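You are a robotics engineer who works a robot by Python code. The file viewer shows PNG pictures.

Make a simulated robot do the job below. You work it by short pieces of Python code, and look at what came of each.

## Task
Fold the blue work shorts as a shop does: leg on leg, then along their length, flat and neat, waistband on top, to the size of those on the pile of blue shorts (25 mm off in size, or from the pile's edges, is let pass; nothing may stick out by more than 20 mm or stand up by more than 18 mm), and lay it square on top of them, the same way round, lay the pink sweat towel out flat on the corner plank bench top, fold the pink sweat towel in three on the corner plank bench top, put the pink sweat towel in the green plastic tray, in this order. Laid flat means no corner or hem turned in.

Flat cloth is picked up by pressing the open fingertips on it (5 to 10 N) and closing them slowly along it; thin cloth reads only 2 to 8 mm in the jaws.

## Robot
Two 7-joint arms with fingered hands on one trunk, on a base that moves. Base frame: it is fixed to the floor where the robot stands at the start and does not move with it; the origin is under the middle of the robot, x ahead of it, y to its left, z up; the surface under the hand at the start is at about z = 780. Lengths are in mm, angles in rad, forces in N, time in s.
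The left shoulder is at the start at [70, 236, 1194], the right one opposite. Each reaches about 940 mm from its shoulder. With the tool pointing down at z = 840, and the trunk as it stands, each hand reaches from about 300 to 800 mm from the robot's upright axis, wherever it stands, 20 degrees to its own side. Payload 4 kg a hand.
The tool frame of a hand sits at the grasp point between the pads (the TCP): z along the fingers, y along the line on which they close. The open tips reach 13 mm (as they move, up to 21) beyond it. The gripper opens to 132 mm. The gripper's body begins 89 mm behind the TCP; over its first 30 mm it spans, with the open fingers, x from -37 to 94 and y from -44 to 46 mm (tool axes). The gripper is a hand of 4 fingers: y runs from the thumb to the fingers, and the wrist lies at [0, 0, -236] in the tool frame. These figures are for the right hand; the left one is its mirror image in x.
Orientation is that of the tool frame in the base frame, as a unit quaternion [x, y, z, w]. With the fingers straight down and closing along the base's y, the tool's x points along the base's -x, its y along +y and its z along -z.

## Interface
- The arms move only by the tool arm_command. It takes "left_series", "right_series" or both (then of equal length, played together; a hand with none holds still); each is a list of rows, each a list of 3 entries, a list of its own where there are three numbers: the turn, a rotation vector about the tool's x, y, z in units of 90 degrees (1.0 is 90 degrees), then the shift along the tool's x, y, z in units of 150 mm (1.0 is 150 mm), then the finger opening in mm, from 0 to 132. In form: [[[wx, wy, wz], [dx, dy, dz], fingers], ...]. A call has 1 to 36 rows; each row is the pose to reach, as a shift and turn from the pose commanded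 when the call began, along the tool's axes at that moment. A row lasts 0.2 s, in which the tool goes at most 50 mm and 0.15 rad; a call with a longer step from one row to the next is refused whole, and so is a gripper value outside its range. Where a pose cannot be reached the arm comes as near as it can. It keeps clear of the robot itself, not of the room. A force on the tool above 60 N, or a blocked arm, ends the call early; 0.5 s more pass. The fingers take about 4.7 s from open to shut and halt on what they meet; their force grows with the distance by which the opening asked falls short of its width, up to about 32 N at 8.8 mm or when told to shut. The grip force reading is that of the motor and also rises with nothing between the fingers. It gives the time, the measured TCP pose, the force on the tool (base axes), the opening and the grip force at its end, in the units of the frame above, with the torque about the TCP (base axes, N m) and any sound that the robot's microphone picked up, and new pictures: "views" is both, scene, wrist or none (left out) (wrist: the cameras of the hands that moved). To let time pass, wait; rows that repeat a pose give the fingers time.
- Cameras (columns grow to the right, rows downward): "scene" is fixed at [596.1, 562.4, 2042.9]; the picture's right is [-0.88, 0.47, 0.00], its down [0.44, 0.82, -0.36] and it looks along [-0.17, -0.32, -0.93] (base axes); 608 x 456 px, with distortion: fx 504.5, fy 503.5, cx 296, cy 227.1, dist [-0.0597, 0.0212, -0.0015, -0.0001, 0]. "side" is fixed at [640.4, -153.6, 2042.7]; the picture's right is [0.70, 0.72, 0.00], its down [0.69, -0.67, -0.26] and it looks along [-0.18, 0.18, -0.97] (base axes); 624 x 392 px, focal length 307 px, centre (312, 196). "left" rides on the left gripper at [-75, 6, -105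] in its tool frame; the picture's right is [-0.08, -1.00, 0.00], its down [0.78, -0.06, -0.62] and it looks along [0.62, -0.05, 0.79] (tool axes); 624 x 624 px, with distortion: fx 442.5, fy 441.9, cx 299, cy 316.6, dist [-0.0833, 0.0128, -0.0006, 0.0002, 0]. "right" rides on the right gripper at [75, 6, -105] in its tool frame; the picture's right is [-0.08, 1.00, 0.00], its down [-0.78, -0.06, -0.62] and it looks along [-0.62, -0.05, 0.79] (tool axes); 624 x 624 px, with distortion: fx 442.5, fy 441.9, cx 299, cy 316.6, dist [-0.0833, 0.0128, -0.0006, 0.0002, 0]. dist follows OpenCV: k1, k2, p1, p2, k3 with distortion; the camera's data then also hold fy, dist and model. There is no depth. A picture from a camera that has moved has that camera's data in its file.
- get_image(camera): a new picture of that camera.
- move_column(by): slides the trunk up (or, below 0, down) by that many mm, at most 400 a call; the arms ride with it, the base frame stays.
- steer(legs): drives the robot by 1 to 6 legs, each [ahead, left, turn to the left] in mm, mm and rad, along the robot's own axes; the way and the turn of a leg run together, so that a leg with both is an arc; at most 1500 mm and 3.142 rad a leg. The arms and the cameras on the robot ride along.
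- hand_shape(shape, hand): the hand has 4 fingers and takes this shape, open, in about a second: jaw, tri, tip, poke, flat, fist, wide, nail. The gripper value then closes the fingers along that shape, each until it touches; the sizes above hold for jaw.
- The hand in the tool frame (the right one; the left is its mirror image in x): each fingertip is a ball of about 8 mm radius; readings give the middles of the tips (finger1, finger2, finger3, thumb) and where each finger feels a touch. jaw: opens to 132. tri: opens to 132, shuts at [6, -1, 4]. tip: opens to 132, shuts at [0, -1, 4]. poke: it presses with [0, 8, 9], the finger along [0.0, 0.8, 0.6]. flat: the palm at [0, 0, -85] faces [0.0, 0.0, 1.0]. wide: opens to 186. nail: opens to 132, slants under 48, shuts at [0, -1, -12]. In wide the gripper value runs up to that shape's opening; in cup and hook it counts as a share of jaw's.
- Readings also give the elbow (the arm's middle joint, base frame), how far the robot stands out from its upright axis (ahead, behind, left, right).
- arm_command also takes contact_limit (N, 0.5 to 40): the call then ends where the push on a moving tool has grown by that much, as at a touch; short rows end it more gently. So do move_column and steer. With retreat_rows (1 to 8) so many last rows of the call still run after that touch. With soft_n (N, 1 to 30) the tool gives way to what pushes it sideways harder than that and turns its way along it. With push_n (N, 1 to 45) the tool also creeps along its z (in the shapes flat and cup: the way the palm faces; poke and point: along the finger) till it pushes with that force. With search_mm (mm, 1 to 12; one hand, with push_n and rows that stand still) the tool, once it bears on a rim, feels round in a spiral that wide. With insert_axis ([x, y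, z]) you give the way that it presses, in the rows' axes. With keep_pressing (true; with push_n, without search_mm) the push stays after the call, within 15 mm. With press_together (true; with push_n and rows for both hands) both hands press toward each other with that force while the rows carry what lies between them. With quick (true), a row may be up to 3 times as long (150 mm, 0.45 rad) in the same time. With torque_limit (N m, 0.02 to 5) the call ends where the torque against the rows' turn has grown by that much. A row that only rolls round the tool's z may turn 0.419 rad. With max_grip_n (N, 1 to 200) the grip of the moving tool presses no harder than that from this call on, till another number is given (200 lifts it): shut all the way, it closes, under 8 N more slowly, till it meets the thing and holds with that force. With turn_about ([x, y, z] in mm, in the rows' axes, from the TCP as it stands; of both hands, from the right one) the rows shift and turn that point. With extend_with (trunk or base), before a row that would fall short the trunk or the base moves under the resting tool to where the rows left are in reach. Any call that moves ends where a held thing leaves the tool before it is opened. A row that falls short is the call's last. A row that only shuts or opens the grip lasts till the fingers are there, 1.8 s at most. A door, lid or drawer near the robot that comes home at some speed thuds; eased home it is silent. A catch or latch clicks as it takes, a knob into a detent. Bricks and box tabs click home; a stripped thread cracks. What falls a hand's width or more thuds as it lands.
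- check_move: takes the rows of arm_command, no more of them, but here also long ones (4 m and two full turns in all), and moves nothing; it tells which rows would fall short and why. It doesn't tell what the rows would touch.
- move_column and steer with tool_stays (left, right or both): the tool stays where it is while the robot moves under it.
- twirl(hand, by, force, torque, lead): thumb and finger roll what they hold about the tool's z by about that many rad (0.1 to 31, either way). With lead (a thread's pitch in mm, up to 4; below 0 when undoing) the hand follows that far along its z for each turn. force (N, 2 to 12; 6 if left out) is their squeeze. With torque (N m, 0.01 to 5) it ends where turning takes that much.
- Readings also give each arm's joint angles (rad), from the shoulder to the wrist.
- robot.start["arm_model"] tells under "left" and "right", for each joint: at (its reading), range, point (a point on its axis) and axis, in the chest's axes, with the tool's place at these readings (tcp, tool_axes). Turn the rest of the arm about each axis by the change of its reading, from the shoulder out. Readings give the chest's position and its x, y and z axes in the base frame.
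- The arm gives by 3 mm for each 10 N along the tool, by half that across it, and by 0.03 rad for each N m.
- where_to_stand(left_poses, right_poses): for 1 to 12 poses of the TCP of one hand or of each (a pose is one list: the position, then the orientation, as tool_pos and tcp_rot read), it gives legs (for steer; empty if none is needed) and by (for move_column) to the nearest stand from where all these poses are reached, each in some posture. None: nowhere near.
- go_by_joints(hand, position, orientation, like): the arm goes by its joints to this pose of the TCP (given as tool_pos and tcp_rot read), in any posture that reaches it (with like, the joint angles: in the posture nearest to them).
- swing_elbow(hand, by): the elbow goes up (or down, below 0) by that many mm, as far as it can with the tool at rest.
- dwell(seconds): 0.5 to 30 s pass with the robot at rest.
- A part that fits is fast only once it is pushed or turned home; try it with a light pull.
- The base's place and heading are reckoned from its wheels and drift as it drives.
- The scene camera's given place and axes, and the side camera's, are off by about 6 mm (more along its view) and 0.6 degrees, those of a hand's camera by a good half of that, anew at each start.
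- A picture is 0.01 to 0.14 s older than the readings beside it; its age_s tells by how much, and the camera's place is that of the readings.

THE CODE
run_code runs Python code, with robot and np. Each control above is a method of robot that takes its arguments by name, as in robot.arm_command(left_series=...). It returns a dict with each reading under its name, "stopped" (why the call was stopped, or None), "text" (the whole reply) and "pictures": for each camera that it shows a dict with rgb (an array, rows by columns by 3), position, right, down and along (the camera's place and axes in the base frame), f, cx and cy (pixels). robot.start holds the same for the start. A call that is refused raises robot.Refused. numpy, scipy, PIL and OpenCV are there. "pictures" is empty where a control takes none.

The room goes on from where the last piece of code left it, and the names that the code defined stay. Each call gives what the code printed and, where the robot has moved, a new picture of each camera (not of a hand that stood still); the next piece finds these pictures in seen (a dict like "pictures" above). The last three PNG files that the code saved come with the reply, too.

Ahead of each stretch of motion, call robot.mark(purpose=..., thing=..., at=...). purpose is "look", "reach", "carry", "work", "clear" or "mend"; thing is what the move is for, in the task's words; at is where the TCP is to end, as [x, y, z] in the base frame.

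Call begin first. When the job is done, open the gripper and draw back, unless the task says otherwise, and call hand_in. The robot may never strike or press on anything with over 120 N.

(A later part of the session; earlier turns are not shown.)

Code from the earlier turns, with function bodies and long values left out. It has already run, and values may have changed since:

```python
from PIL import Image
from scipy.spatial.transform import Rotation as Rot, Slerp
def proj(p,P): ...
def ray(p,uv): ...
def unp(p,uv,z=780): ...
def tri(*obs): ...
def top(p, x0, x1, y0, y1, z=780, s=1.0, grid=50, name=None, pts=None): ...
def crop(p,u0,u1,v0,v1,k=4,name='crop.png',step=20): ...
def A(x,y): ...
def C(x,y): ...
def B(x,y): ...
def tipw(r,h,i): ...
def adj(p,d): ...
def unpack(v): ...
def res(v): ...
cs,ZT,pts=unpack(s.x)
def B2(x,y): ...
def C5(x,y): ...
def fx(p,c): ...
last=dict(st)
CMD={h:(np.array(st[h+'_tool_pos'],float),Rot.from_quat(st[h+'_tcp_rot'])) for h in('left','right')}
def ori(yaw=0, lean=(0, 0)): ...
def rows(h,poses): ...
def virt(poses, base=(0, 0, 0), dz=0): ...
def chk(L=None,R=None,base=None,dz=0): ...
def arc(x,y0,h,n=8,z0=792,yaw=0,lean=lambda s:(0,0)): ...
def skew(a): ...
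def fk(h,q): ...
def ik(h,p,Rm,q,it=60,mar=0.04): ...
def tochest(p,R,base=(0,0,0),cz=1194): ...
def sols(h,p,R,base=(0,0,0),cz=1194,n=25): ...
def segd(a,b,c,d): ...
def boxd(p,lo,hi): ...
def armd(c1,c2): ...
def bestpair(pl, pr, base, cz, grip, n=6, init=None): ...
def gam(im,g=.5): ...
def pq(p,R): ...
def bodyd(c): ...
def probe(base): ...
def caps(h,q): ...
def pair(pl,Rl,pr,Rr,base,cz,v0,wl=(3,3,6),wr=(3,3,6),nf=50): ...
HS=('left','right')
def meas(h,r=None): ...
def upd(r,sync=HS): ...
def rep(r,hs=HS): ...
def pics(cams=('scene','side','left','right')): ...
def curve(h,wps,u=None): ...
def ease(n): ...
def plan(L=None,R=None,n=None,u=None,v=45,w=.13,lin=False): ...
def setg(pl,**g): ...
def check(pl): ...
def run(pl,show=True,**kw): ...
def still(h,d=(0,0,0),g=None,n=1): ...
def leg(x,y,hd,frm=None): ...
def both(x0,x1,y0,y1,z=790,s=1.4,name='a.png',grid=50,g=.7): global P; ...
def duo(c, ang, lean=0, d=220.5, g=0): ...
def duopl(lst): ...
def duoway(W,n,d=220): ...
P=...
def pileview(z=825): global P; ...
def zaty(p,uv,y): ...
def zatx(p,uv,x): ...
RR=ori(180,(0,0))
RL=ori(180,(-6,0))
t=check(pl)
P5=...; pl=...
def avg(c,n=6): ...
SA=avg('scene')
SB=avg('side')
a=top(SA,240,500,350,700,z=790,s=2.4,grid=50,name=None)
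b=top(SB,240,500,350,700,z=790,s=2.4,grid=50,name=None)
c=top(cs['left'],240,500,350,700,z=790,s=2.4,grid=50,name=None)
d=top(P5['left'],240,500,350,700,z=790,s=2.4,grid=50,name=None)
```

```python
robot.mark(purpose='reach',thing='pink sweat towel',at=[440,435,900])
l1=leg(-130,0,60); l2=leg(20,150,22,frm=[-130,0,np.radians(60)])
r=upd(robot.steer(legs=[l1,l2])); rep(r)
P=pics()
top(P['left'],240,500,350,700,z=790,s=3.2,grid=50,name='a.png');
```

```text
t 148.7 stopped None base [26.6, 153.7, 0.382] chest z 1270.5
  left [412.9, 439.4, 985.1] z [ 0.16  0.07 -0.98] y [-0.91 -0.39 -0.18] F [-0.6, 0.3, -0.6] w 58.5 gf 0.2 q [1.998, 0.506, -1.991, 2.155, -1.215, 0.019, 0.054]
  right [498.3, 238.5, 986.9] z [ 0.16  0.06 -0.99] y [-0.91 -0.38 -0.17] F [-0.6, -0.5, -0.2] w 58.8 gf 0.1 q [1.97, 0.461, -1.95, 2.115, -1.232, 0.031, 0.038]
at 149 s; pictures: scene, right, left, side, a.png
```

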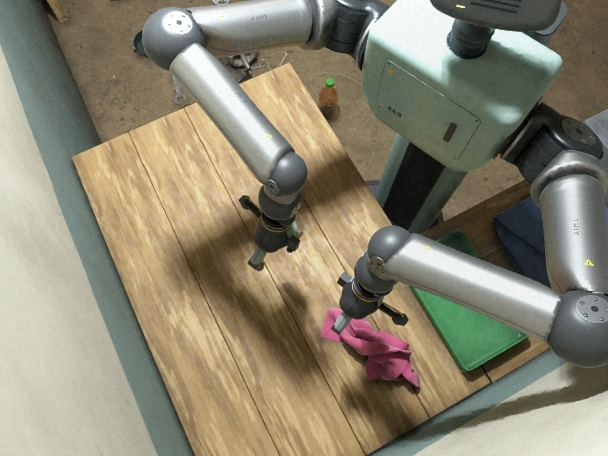

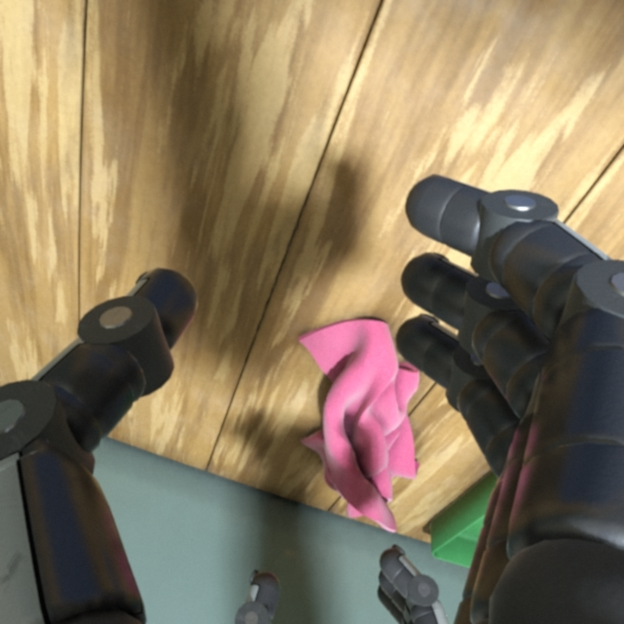

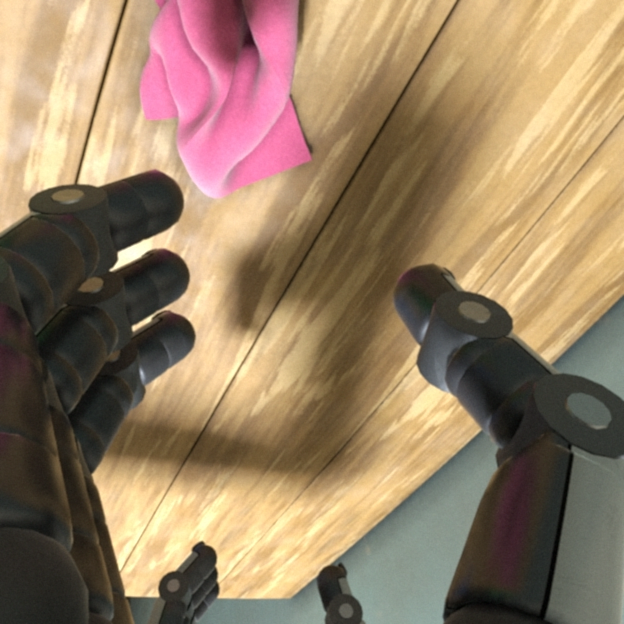

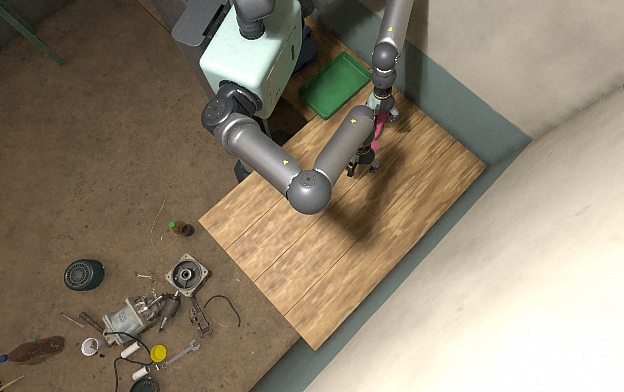

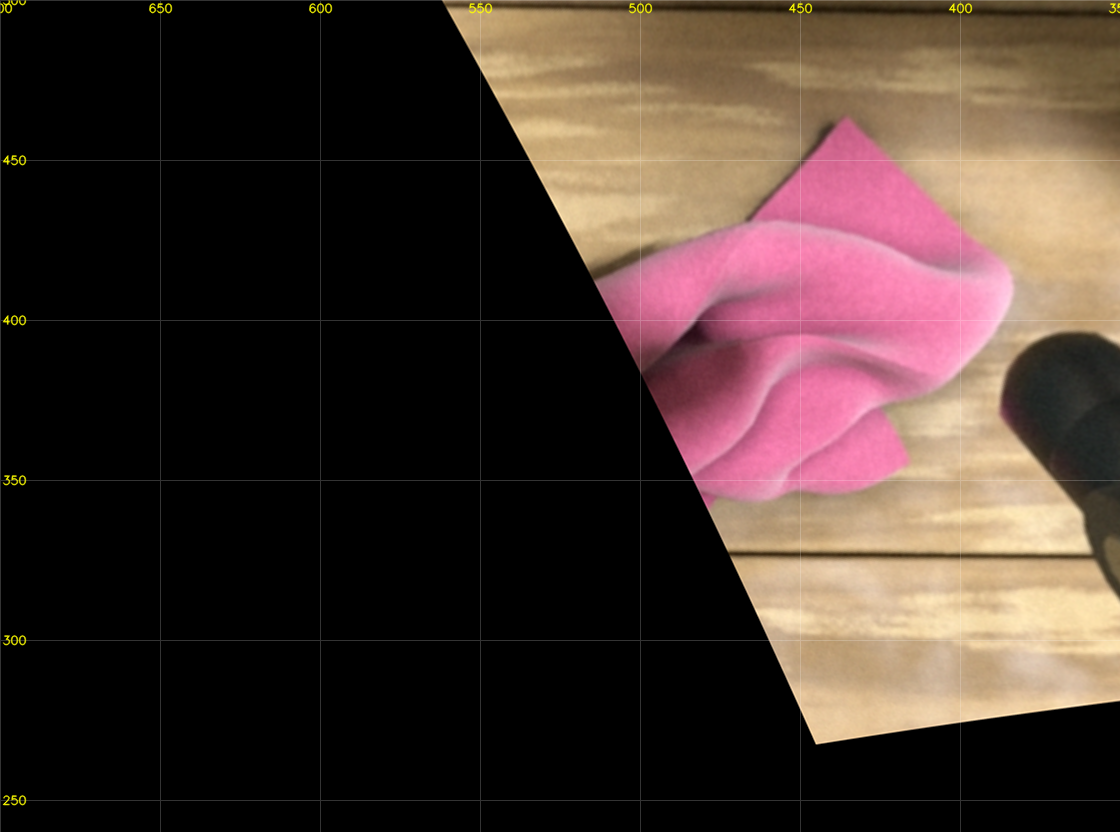

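```python
print(last['left_elbow'],last['right_elbow'],last['stands out'])
def track(h,poses):
    b=last['robot x, y, heading']; base=(b[0],b[1],np.degrees(b[2])); cz=last['chest position'][2]; q=np.array(last[h+'_joint angles']); T=Rot.from_euler('z',b[2]); out=[]
    for p,R,_ in poses:
        pc,Rc=tochest(p,R,base,cz); q,e=ik(h,pc,Rc,q,mar=0); out.append((T.apply(fk(h,q)[2][3])+[b[0],b[1],cz]).round())
    return np.array(out),q.round(2),e
print(track('left',[CMD['left']+(0,)]))
print(track('left',plan(L=[((410,575,900),ori(112),30),((400,575,800),ori(112),30)])['left']))
print('wall',unp(P['right'],[(110,438),(330,510),(430,545)],782).round())
Image.fromarray(gam(crop(P['right'],280,450,300,550,k=5,name=None),1.2)).save('a.png')
print('A',unp(P['left'],[(311,160)],784).round(1),unp(P['right'],[(299,339)],784).round(1),'B',unp(P['right'],[(302,442)],784).round(1))
```

```text
[219.2, 641.0, 1391.0] [506.9, -43.9, 1385.9] [540.0, 290.0, 450.0, 440.0]
(array([[ 220.,  641., 1389.]]), array([ 1.99,  0.51, -2.  ,  2.14, -1.21,  0.02,  0.03]), np.float64(0.0003595614079346483))
(array([[ 204.,  657., 1383.],
       [ 186.,  674., 1372.],
       [ 174.,  686., 1359.],
       [ 173.,  690., 1345.],
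       [ 181.,  689., 1330.],
       [ 188.,  688., 1311.],
       [ 193.,  686., 1292.],
       [ 198.,  684., 1278.]]), array([ 1.66,  0.66, -2.24,  1.7 , -0.95, -0.  , -0.56]), np.float64(1.68301374050336e-05))
wall [[648. 733. 782.]
 [329. 725. 782.]
 [168. 734. 782.]]
A [[465.6 433.8 784. ]] [[469.1 439.3 784. ]] B [[415.  591.1 784. ]]
at 149 s; pictures: a.png
```

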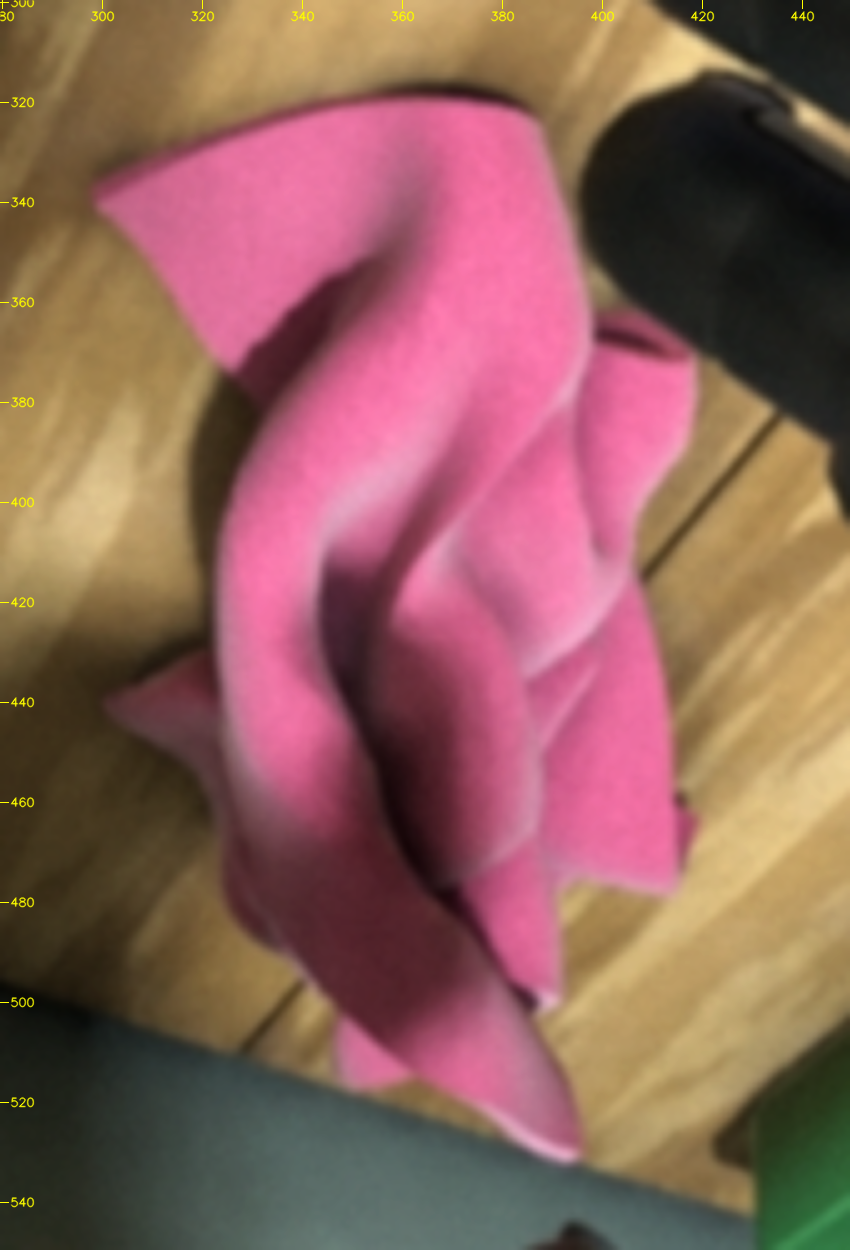

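```python
for b in [(40,60,30),(40,60,15),(60,70,22),(40,50,22)]:
    Lp=virt(plan(L=[((410,575,900),ori(112),30),((400,575,797),ori(112),30)])['left'],b,0)
    e,q,err=track('left',Lp); bx,by,bh=last['robot x, y, heading']
    T=Rot.from_euler('z',np.radians(b[2])-bh); ew=T.apply(e-[bx,by,0])+[b[0],b[1],0]
    Rp=virt(plan(R=[((445,435,900),ori(92),30),((445,435,797),ori(92),30)])['right'],b,0)
    e2,q2,err2=track('right',Rp)
    print(b,'elbow y max',ew[-4:,1].max().round(),q,round(err,3),'| right',q2,round(err2,3))
```

```text
(40, 60, 30) elbow y max 595.0 [ 1.63  0.56 -2.25  1.42 -0.93  0.15 -0.83] 0.0 | right [ 1.47 -0.36 -2.15  0.81 -1.1   0.29  0.18] 0.0
(40, 60, 15) elbow y max 629.0 [ 1.7   0.98 -2.32  1.65 -0.93  0.03 -0.8 ] 0.0 | right [ 1.05 -0.4  -1.24  0.66 -1.42 -0.68 -0.44] 0.223
(60, 70, 22) elbow y max 633.0 [ 1.68  0.83 -2.29  1.64 -0.93  0.03 -0.77] 0.0 | right [ 1.16 -0.4  -1.43  0.65 -1.39 -0.46 -0.25] 0.055
(40, 50, 22) elbow y max 608.0 [ 1.66  0.79 -2.29  1.53 -0.93  0.09 -0.83] 0.0 | right [ 1.09 -0.4  -1.19  0.58 -1.36 -0.7  -0.44] 0.105
at 149 s; pictures: none, as the robot has not moved
```

```python
robot.mark(purpose='reach',thing='pink sweat towel',at=[445,436,880])
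r=upd(robot.steer(legs=[leg(50,85,34)])); rep(r)
pl=plan(L=[((410,560,940),ori(116,(0,3)),34),((408,582,885),ori(114,(0,4)),30)],R=[((465,385,940),ori(105,(3,3)),44),((448,432,880),ori(94),40)],n=11)
t=check(pl); print(t,track('left',pl['left'])[0][:,1].max())
if 'every row' in t:
    r=run(pl); print(r['left_elbow'])
    P=pics()
    a=top(P['left'],300,500,470,670,z=786,s=3.5,grid=20,name=None); b=top(P['right'],340,540,340,540,z=786,s=3.5,grid=20,name=None)
    Image.fromarray(np.hstack([a,b])).save('a.png')
```

```text
t 150.3 stopped None base [51.6, 87.7, 0.604] chest z 1270.3
  left [364.9, 447.2, 985.9] z [ 0.14  0.11 -0.98] y [-0.8  -0.57 -0.18] F [-0.3, 0.0, -0.6] w 58.5 gf 0.1 q [1.998, 0.506, -1.99, 2.157, -1.216, 0.019, 0.056]
  right [491.4, 269.4, 987.3] z [ 0.14  0.1  -0.99] y [-0.8  -0.57 -0.17] F [-0.3, -0.2, 0.0] w 58.8 gf 0.1 q [1.97, 0.461, -1.95, 2.115, -1.232, 0.03, 0.038]
every row is in reach 609.0
t 153.6 stopped None base [51.7, 87.6, 0.604] chest z 1269.8
  left [408.0, 583.5, 885.3] z [ 0.01  0.06 -1.  ] y [-0.91 -0.41 -0.03] F [-0.3, 0.4, 0.4] w 29.2 gf 0.0 q [1.812, 0.478, -2.194, 1.576, -1.086, 0.148, -0.67]
  right [448.7, 433.7, 880.4] z [ 0. -0. -1.] y [-1.   -0.07 -0.  ] F [-0.2, -0.5, -0.1] w 39.4 gf 0.1 q [1.663, -0.059, -1.965, 1.323, -1.206, 0.178, 0.358]
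   ! left joints allow a turn about the tool's z of: [2.443, -3.84]
   ! right joints allow a turn about the tool's z of: [2.793, -3.665]
[153.8, 610.1, 1327.9]
at 154 s; pictures: scene, right, left, side, a.png
```

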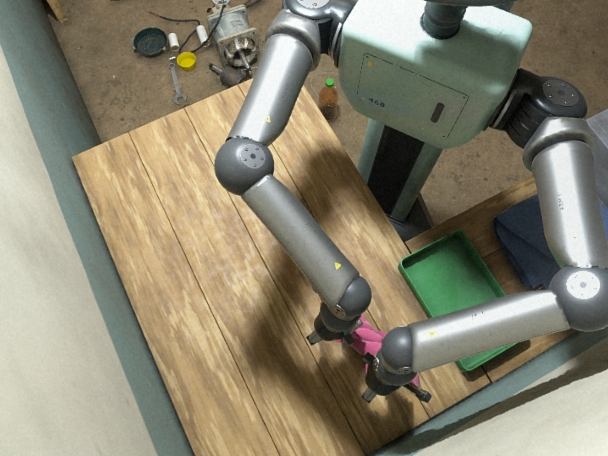

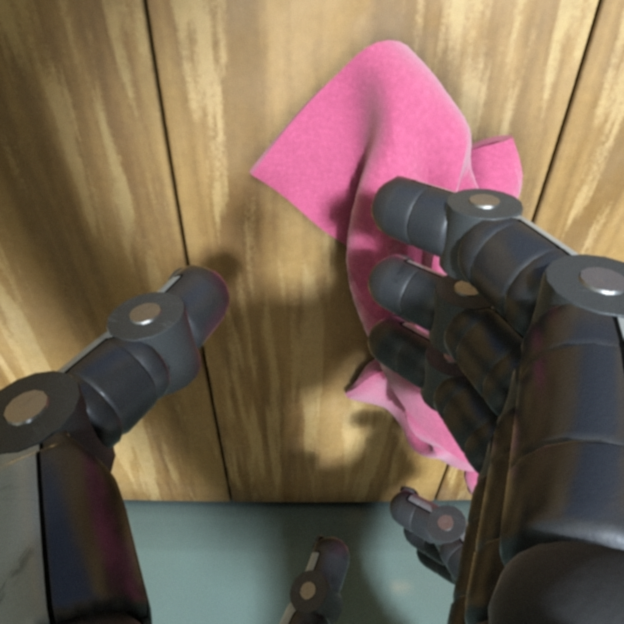

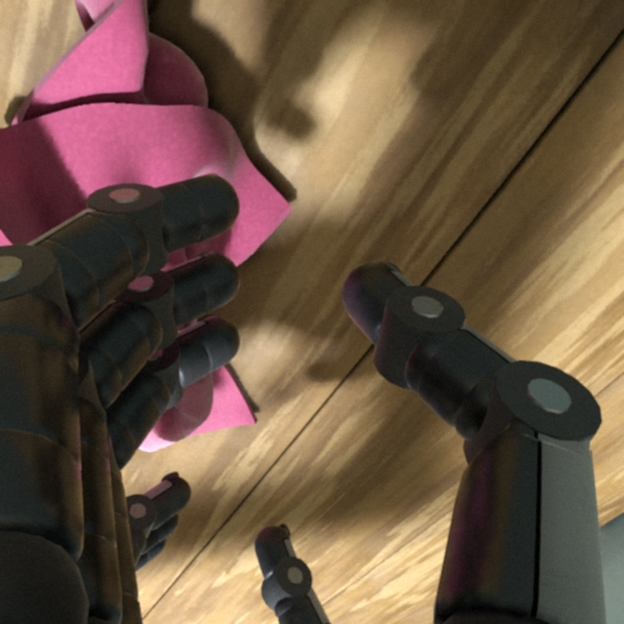

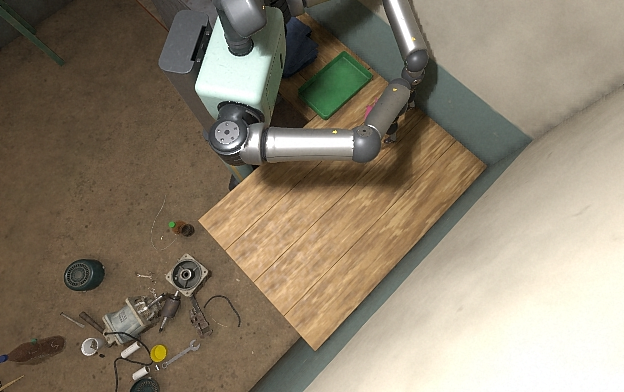

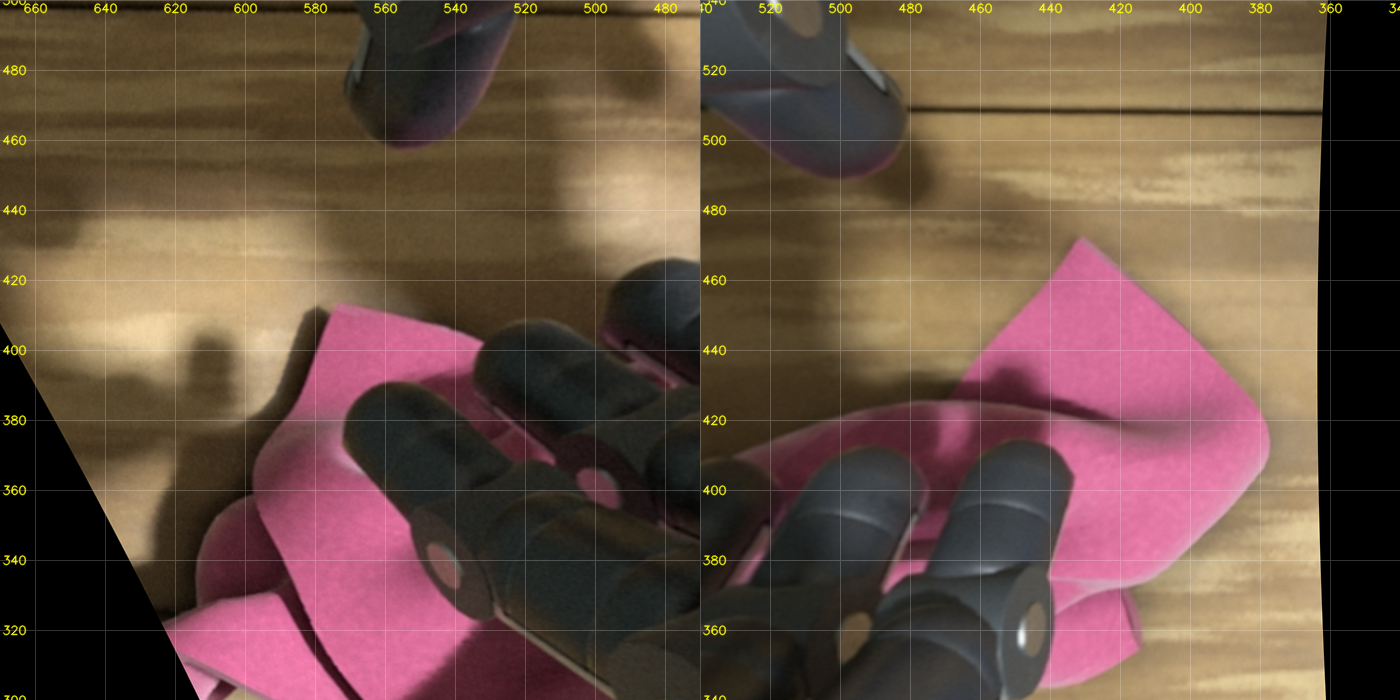

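```python
robot.mark(purpose='reach',thing='pink sweat towel',at=[446,431,797])
RLc=ori(107,(-1.4,-.4)); RRc=ori(92,(-1.5,0))
pl=plan(L=[((400,573,845),RLc,28),((391,567,806),RLc,28)],R=[((452,431,840),RRc,32),((446,431,806),RRc,32)],n=8)
t=check(pl); print(t,track('left',pl['left'])[0][:,1].max())
if 'every row' in t:
    r=run(pl)
    r=run({h:still(h,(0,0,-5),n=6) for h in HS},push_n=7)
    print(r['left_elbow'])
```

```text
every row is in reach 609.0
t 155.7 stopped None base [51.7, 87.6, 0.604] chest z 1270.1
  left [392.1, 569.1, 811.3] z [-0.03 -0.01 -1.  ] y [-0.96 -0.29  0.03] F [0.1, 2.1, 11.1] w 28.6 gf 0.1 q [1.646, 0.473, -2.189, 1.487, -1.014, 0.131, -0.852]
  right [446.6, 432.1, 806.5] z [-0.02 -0.   -1.  ] y [-1.   -0.04  0.02] F [-0.3, -0.4, 0.1] w 33.0 gf 0.0 q [1.52, -0.091, -2.032, 1.196, -1.121, 0.133, 0.319]
   ! left joints allow a turn about the tool's z of: [2.269, -4.014]
   ! right joints allow a turn about the tool's z of: [2.967, -3.665]
t 157.6 stopped None base [51.7, 87.6, 0.604] chest z 1270.0
  left [392.7, 568.9, 812.5] z [-0.03 -0.01 -1.  ] y [-0.96 -0.29  0.03] F [2.3, 2.1, 7.9] w 28.2 gf 0.0 q [1.648, 0.475, -2.185, 1.489, -1.016, 0.129, -0.85]
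  right [446.4, 432.2, 800.3] z [-0.03 -0.   -1.  ] y [-1.   -0.04  0.03] F [-0.6, -1.5, 7.0] w 30.9 gf 0.1 q [1.508, -0.094, -2.035, 1.178, -1.11, 0.134, 0.307]
   ! left_mean force: [1.87, 2.14, 9.47]
   ! right_mean force: [-0.99, -1.55, 7.27]
   ! left joints allow a turn about the tool's z of: [2.269, -4.014]
   ! right joints allow a turn about the tool's z of: [2.967, -3.665]
[159.8, 613.1, 1276.0]
at 158 s; pictures: scene, right, left, side
```

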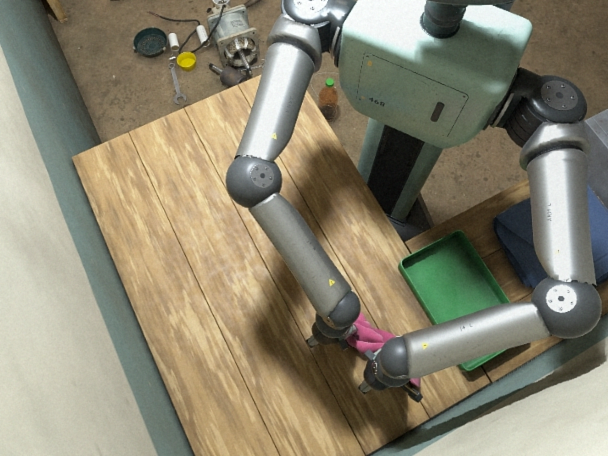

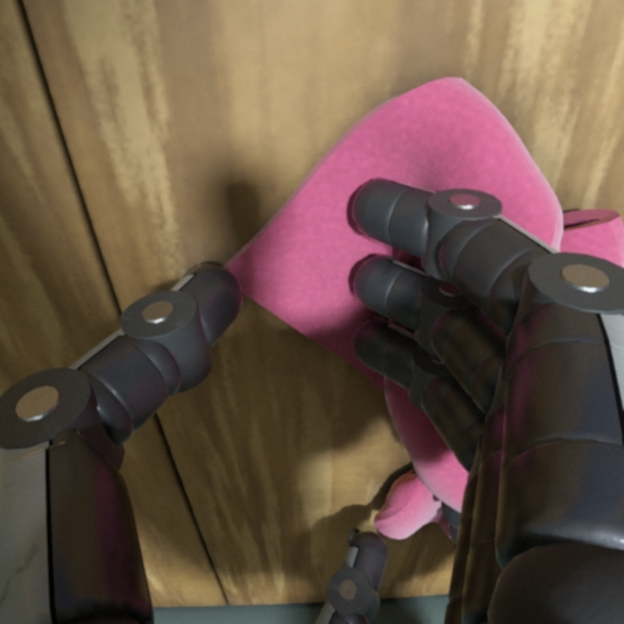

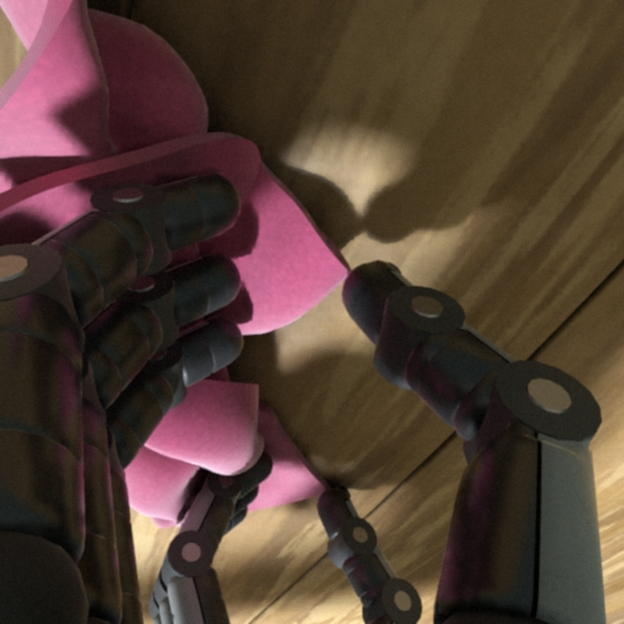

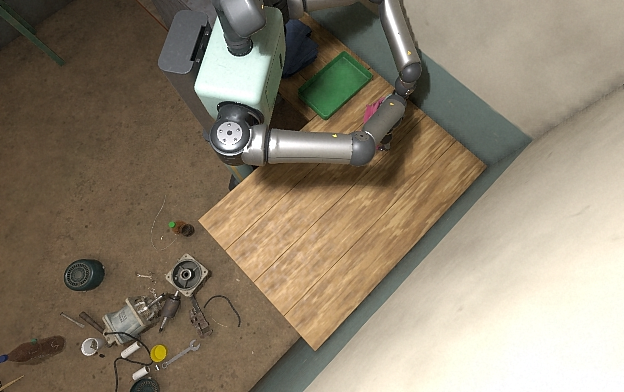

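```python
P=pics(('left',)); print('B tip',unp(P['left'],[(347,268)],787).round(1),tipw(last,'left',3).round())
robot.mark(purpose='reach',thing='pink sweat towel',at=[446,432,800])
r=run({'right':sum([still('right',g=31*(1-s)) for s in np.arange(1,9)/8],[])+still('right',g=0,n=2)},push_n=7,max_grip_n=12)
print(r['right_fingertips'])
def thumbpose(T,lean,yaw=107,g=28):
    a=np.radians(yaw-90); R=ori(yaw,(-lean*np.cos(a),-lean*np.sin(a)))
    return (np.array(T,float)-R.apply([0,-(g/2+9),4]),R,g)
plA=plan(L=[thumbpose((409,573,808),18),thumbpose((405,572,797),28)],n=7)
print(check(plA),track('left',plA['left'])[0][:,1].max())
```

```text
B tip [[409.  570.2 787. ]] [415. 575. 807.]
t 161.1 stopped None base [51.7, 87.6, 0.604] chest z 1270.0
  right [445.2, 433.1, 798.5] z [-0.03 -0.   -1.  ] y [-1.   -0.04  0.03] F [-2.4, -0.5, 7.8] w 7.1 gf 11.6 q [1.503, -0.098, -2.037, 1.175, -1.11, 0.133, 0.307]
   ! left_mean force: [2.24, 1.43, 7.6]
   ! right_mean force: [-2.09, -0.33, 6.73]
   ! right joints allow a turn about the tool's z of: [2.967, -3.665]
[[22.4, 8.2, 3.4], [-0.4, 11.6, 4.7], [-23.0, 8.6, 3.0], [-0.4, -4.5, -0.4]]
every row is in reach 605.0
at 161 s; pictures: scene, right, side
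```

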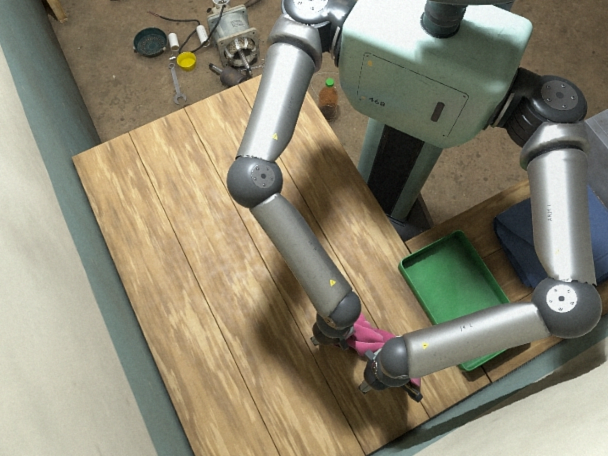

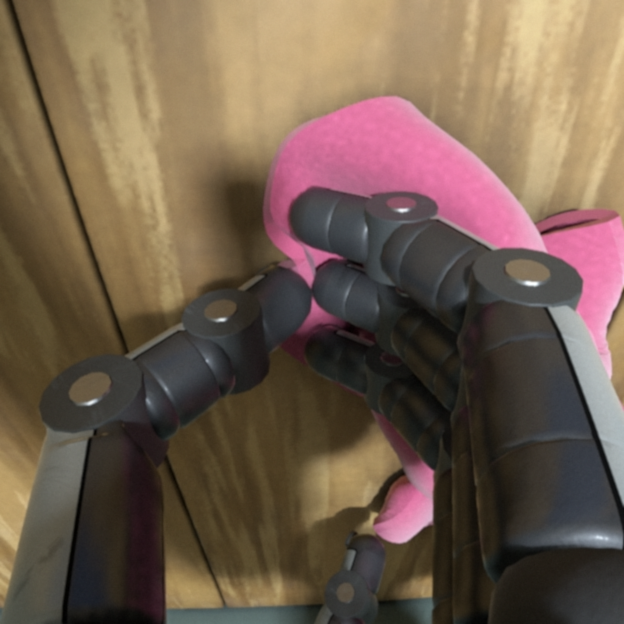

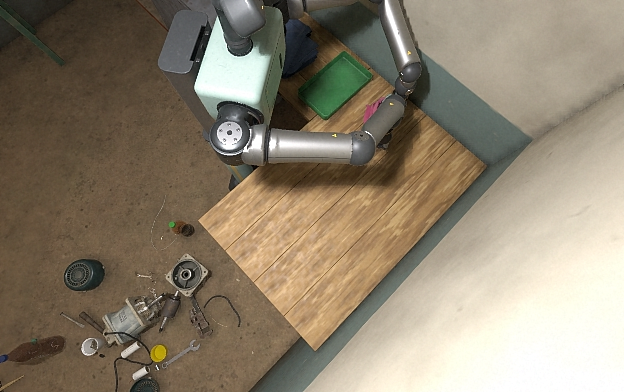

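```python
robot.mark(purpose='reach',thing='pink sweat towel',at=[412,572,799])
r=run(plan(L=[thumbpose((406,571,810),18),thumbpose((402,569,797),28)],n=7))
r=run({'left':still('left',(0,0,-2),n=4)},push_n=4)
T0=tipw(last,'left',3); print(T0.round(1))
dv=np.array([np.cos(np.radians(17)),np.sin(np.radians(17)),0])
Tc=CMD['left'][0]+CMD['left'][1].apply([0,-23,4])+[0,0,-1]
r=run(plan(L=[thumbpose(Tc+dv*20,26),thumbpose(Tc+dv*31,10),thumbpose(Tc+dv*33,1.5)],n=12,u=[0,.45,.8,1]))
```

```text
t 163.0 stopped None base [51.7, 87.6, 0.604] chest z 1271.5
  left [384.7, 563.0, 808.4] z [-0.44 -0.13 -0.89] y [-0.85 -0.26  0.46] F [1.0, 0.7, 4.4] w 28.2 gf 0.0 q [1.449, -0.049, -2.501, 0.583, -1.429, 0.845, -1.34]
   ! left_touch: [-, -, -, [-4.0, -25.4, 14.8]]
   ! left joints allow a turn about the tool's z of: [1.745, -4.363]
t 164.7 stopped None base [51.7, 87.6, 0.604] chest z 1271.4
  left [385.6, 563.3, 808.9] z [-0.44 -0.13 -0.89] y [-0.85 -0.26  0.46] F [0.9, -0.3, 5.9] w 25.2 gf 0.1 q [1.449, -0.056, -2.515, 0.574, -1.426, 0.859, -1.344]
   ! left_mean force: [0.95, -0.24, 5.44]
   ! left_touch: [-, -, -, [-3.4, -24.9, 14.6]]
   ! right_mean force: [-2.13, 0.06, 8.85]
   ! left joints allow a turn about the tool's z of: [1.745, -4.363]
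[402.2 568.1 795.5]
t 165.6 stopped None base [51.6, 87.6, 0.604] chest z 1270.6
  left [387.3, 562.1, 808.8] z [-0.44 -0.13 -0.89] y [-0.85 -0.26  0.46] F [-1.1, 0.4, 4.5] w 29.6 gf 0.1 q [1.424, -0.079, -2.522, 0.508, -1.466, 0.869, -1.393]
   ! left_touch: [-, -, -, [-3.9, -26.3, 14.2]]
   ! left hand out of reach, approached as far as the arm can: row 2 (row 2: joint 3, 5 at its end (1 is at the shoulder); short by 5.0 mm and 0.0 rad)
   ! left joints allow a turn about the tool's z of: [1.745, -4.363]
at 166 s; pictures: scene, right, left, side
```

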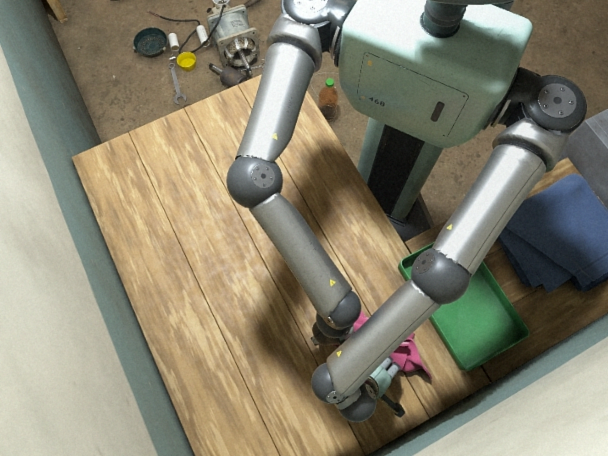

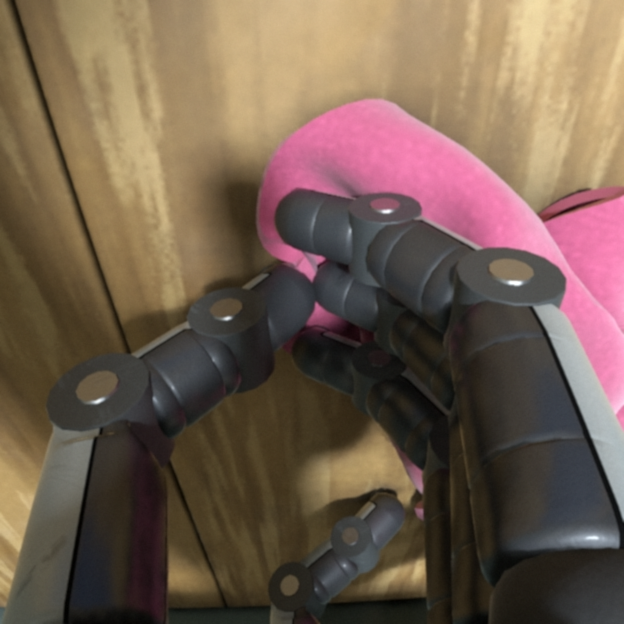

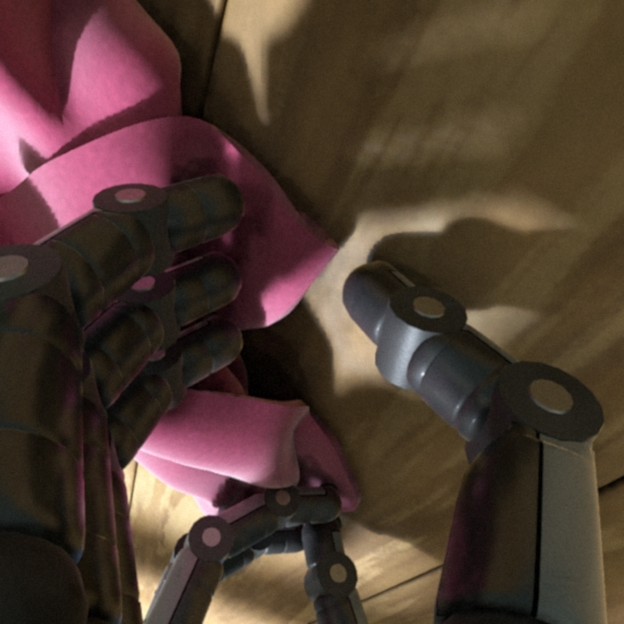

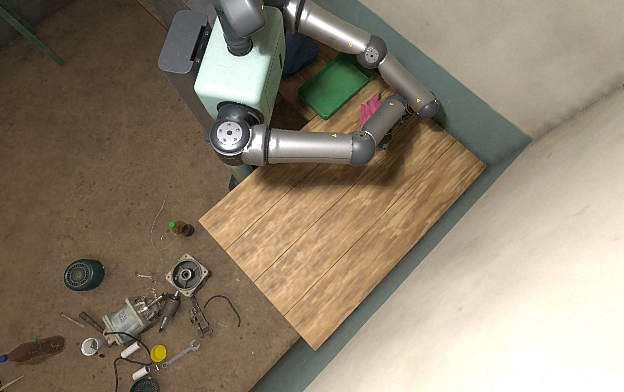

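```python
CMD['left']=meas('left')
P=pics()
for z in (786,795,803): print(z,unp(P['left'],[(338,248),(262,328),(240,150),(205,120)],z).round())
print([tipw(last,'left',i).round() for i in range(4)])
Image.fromarray(gam(crop(P['left'],100,420,60,560,k=2,name=None),.55)).save('a.png')
```

```text
786 [[387. 569. 786.]
 [375. 519. 786.]
 [345. 581. 786.]
 [331. 583. 786.]]
795 [[389. 575. 795.]
 [377. 528. 795.]
 [350. 586. 795.]
 [336. 588. 795.]]
803 [[390. 580. 803.]
 [379. 537. 803.]
 [354. 590. 803.]
 [342. 592. 803.]]
[array([360., 577., 814.]), array([366., 556., 813.]), array([373., 534., 815.]), array([406., 568., 795.])]
at 166 s; pictures: a.png
```

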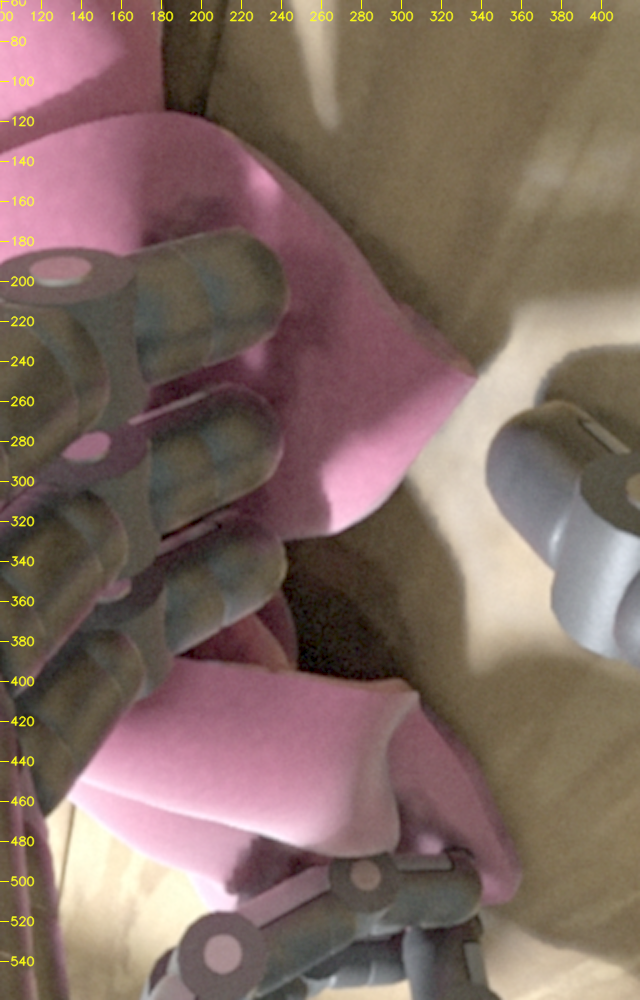

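```python
robot.mark(purpose='mend',thing='pink sweat towel',at=[360,560,806])
T0=tipw(last,'left',3)
pl=plan(L=[thumbpose(T0+[-2,0,24],24,g=32),thumbpose((382,566,824),22,g=32),thumbpose((381,566,798),22,g=32)],n=11,u=[0,.33,.62,1])
t=check(pl); print(t)
if 'every row' in t:
    r=run(pl)
    r=run({'left':still('left',(0,0,-1),n=4)},push_n=7)
    print([tipw(last,'left',i).round() for i in range(4)])
```

```text
every row is in reach
t 168.3 stopped None base [51.7, 87.6, 0.604] chest z 1271.1
  left [358.3, 559.7, 812.8] z [-0.36 -0.11 -0.93] y [-0.88 -0.27  0.38] F [0.9, 1.6, 7.3] w 30.9 gf 0.0 q [1.559, 0.257, -2.211, 1.103, -1.325, 0.473, -1.066]
   ! left joints allow a turn about the tool's z of: [2.094, -4.014]
t 169.3 stopped None base [51.7, 87.6, 0.604] chest z 1271.0
  left [358.7, 560.0, 812.5] z [-0.36 -0.12 -0.93] y [-0.88 -0.27  0.38] F [0.1, 0.8, 6.8] w 32.0 gf 0.1 q [1.557, 0.253, -2.213, 1.096, -1.325, 0.478, -1.072]
   ! left_mean force: [0.75, 1.71, 7.83]
   ! right_mean force: [-1.03, -0.07, 7.43]
   ! left joints allow a turn about the tool's z of: [2.094, -4.014]
[array([328., 574., 816.]), array([336., 553., 817.]), array([343., 531., 817.]), array([380., 566., 798.])]
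at 169 s; pictures: scene, left, side
```

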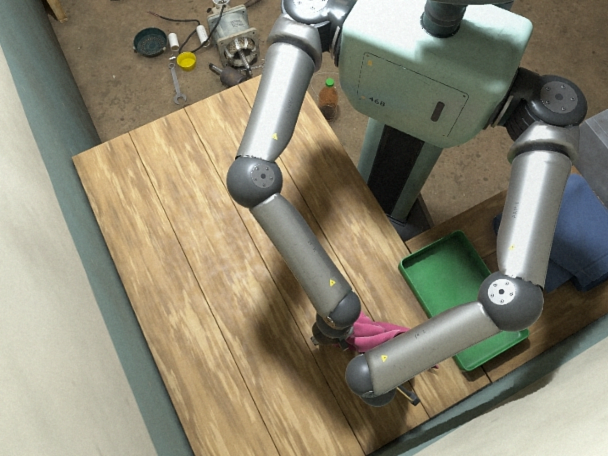

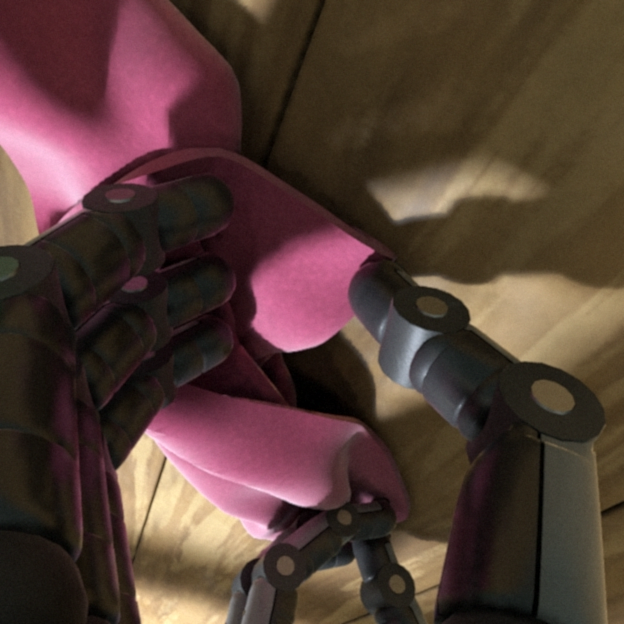

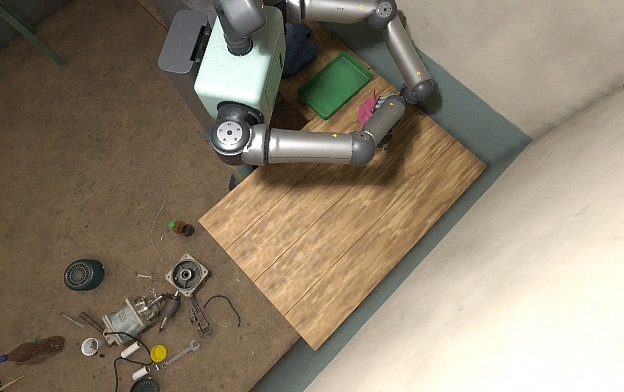

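```python
robot.mark(purpose='reach',thing='pink sweat towel',at=[352,558,814])
d=np.array([-7,-2,1.])
r=run({'left':sum([still('left',d*s,g=32*(1-s)) for s in np.arange(1,9)/8],[])+still('left',d,g=0,n=2)},push_n=6,max_grip_n=12)
print(r['left_fingertips'])
robot.mark(purpose='work',thing='pink sweat towel',at=[470,400,880])
pl=plan(L=[((356,558,850),ori(109,(-14,-4)),0),((372,555,890),ori(112,(-5,-2)),0)],R=[((448,430,835),ori(95),0),((470,400,885),ori(104),0)],n=9)
r=run(pl)
```

```text
t 172.0 stopped None base [51.7, 87.6, 0.604] chest z 1271.1
  left [351.6, 558.3, 812.2] z [-0.36 -0.11 -0.93] y [-0.88 -0.27  0.38] F [0.3, 1.5, 5.1] w 3.7 gf 12.2 q [1.562, 0.283, -2.199, 1.148, -1.319, 0.45, -1.047]
   ! left_mean force: [-0.17, 1.46, 5.65]
   ! right_mean force: [-1.03, -0.28, 7.32]
   ! left joints allow a turn about the tool's z of: [2.094, -4.014]
[[-22.7, 4.1, 3.2], [-0.6, 10.5, 5.5], [23.4, 7.3, 2.5], [0.1, -2.1, -0.3]]
t 173.3 stopped stopped in row 4 (right hand): the held thing left the tool; the commanded pose is now the measured one base [51.7, 87.6, 0.604] chest z 1270.9
  left [355.0, 557.4, 844.8] z [-0.25 -0.08 -0.97] y [-0.91 -0.31  0.26] F [0.5, 0.8, 0.9] w 0.0 gf 11.3 q [1.644, 0.424, -2.114, 1.4, -1.286, 0.311, -0.901]
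  right [449.9, 428.6, 834.8] z [ 0. -0. -1.] y [-1.   -0.09  0.  ] F [-0.4, -0.3, 0.0] w 0.0 gf 6.5 q [1.576, -0.063, -2.004, 1.274, -1.155, 0.124, 0.305]
   ! left joints allow a turn about the tool's z of: [2.269, -3.84]
   ! right joints allow a turn about the tool's z of: [2.793, -3.665]
   ! stopped in row 4 (right hand): the held thing left the tool; the commanded pose is now the measured one
at 174 s; pictures: scene, right, left, side
```

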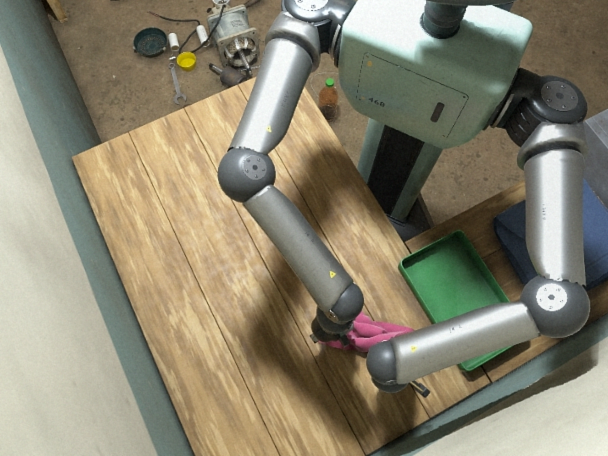

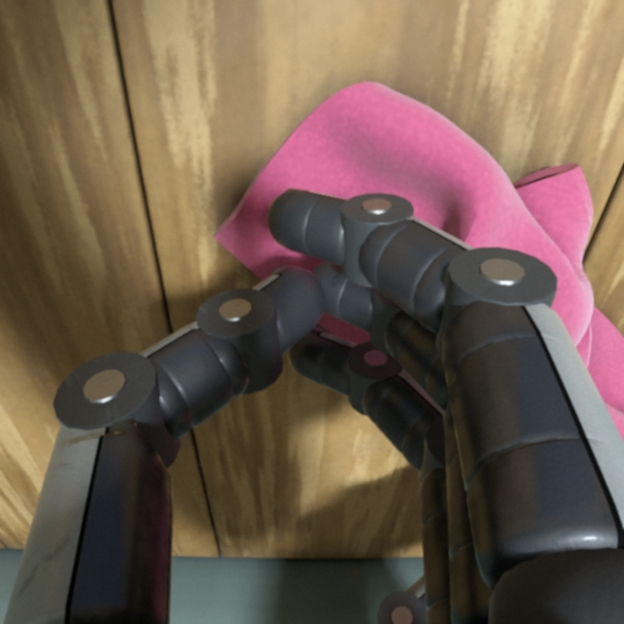

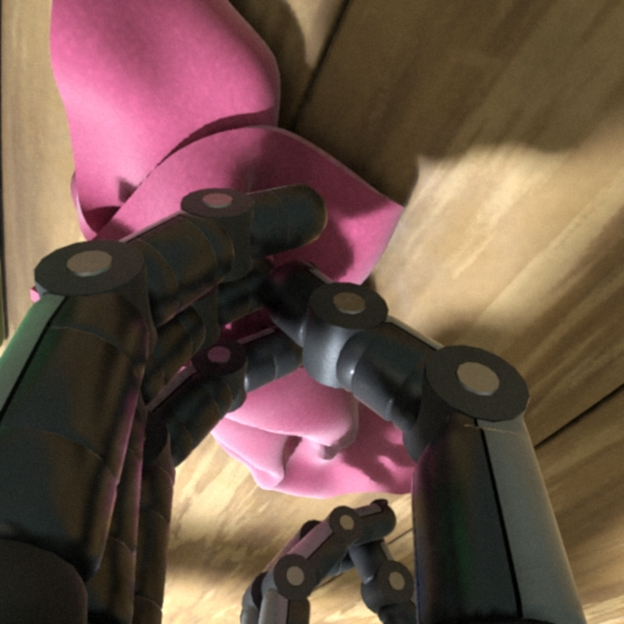

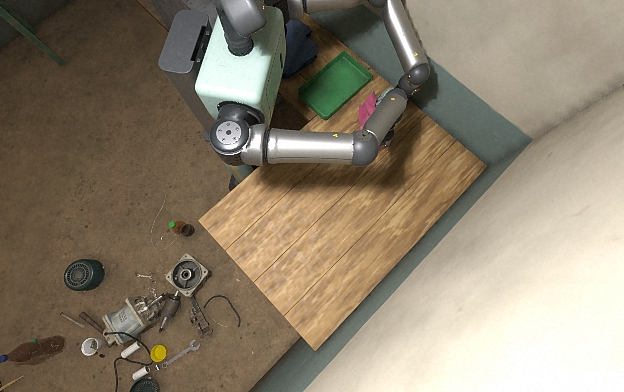

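```python
P=pics()
a=top(P['left'],290,490,470,670,z=786,s=3.5,grid=20,name=None); b=top(P['right'],330,530,340,540,z=786,s=3.5,grid=20,name=None)
Image.fromarray(gam(np.hstack([a,b]),.7)).save('a.png')
print(unp(P['left'],[(403,208)],786).round(1),unp(P['right'],[(214,237)],786).round(1))
```

```text
[[375.2 573.8 786. ]] [[483.4 436.  786. ]]
at 174 s; pictures: a.png
```

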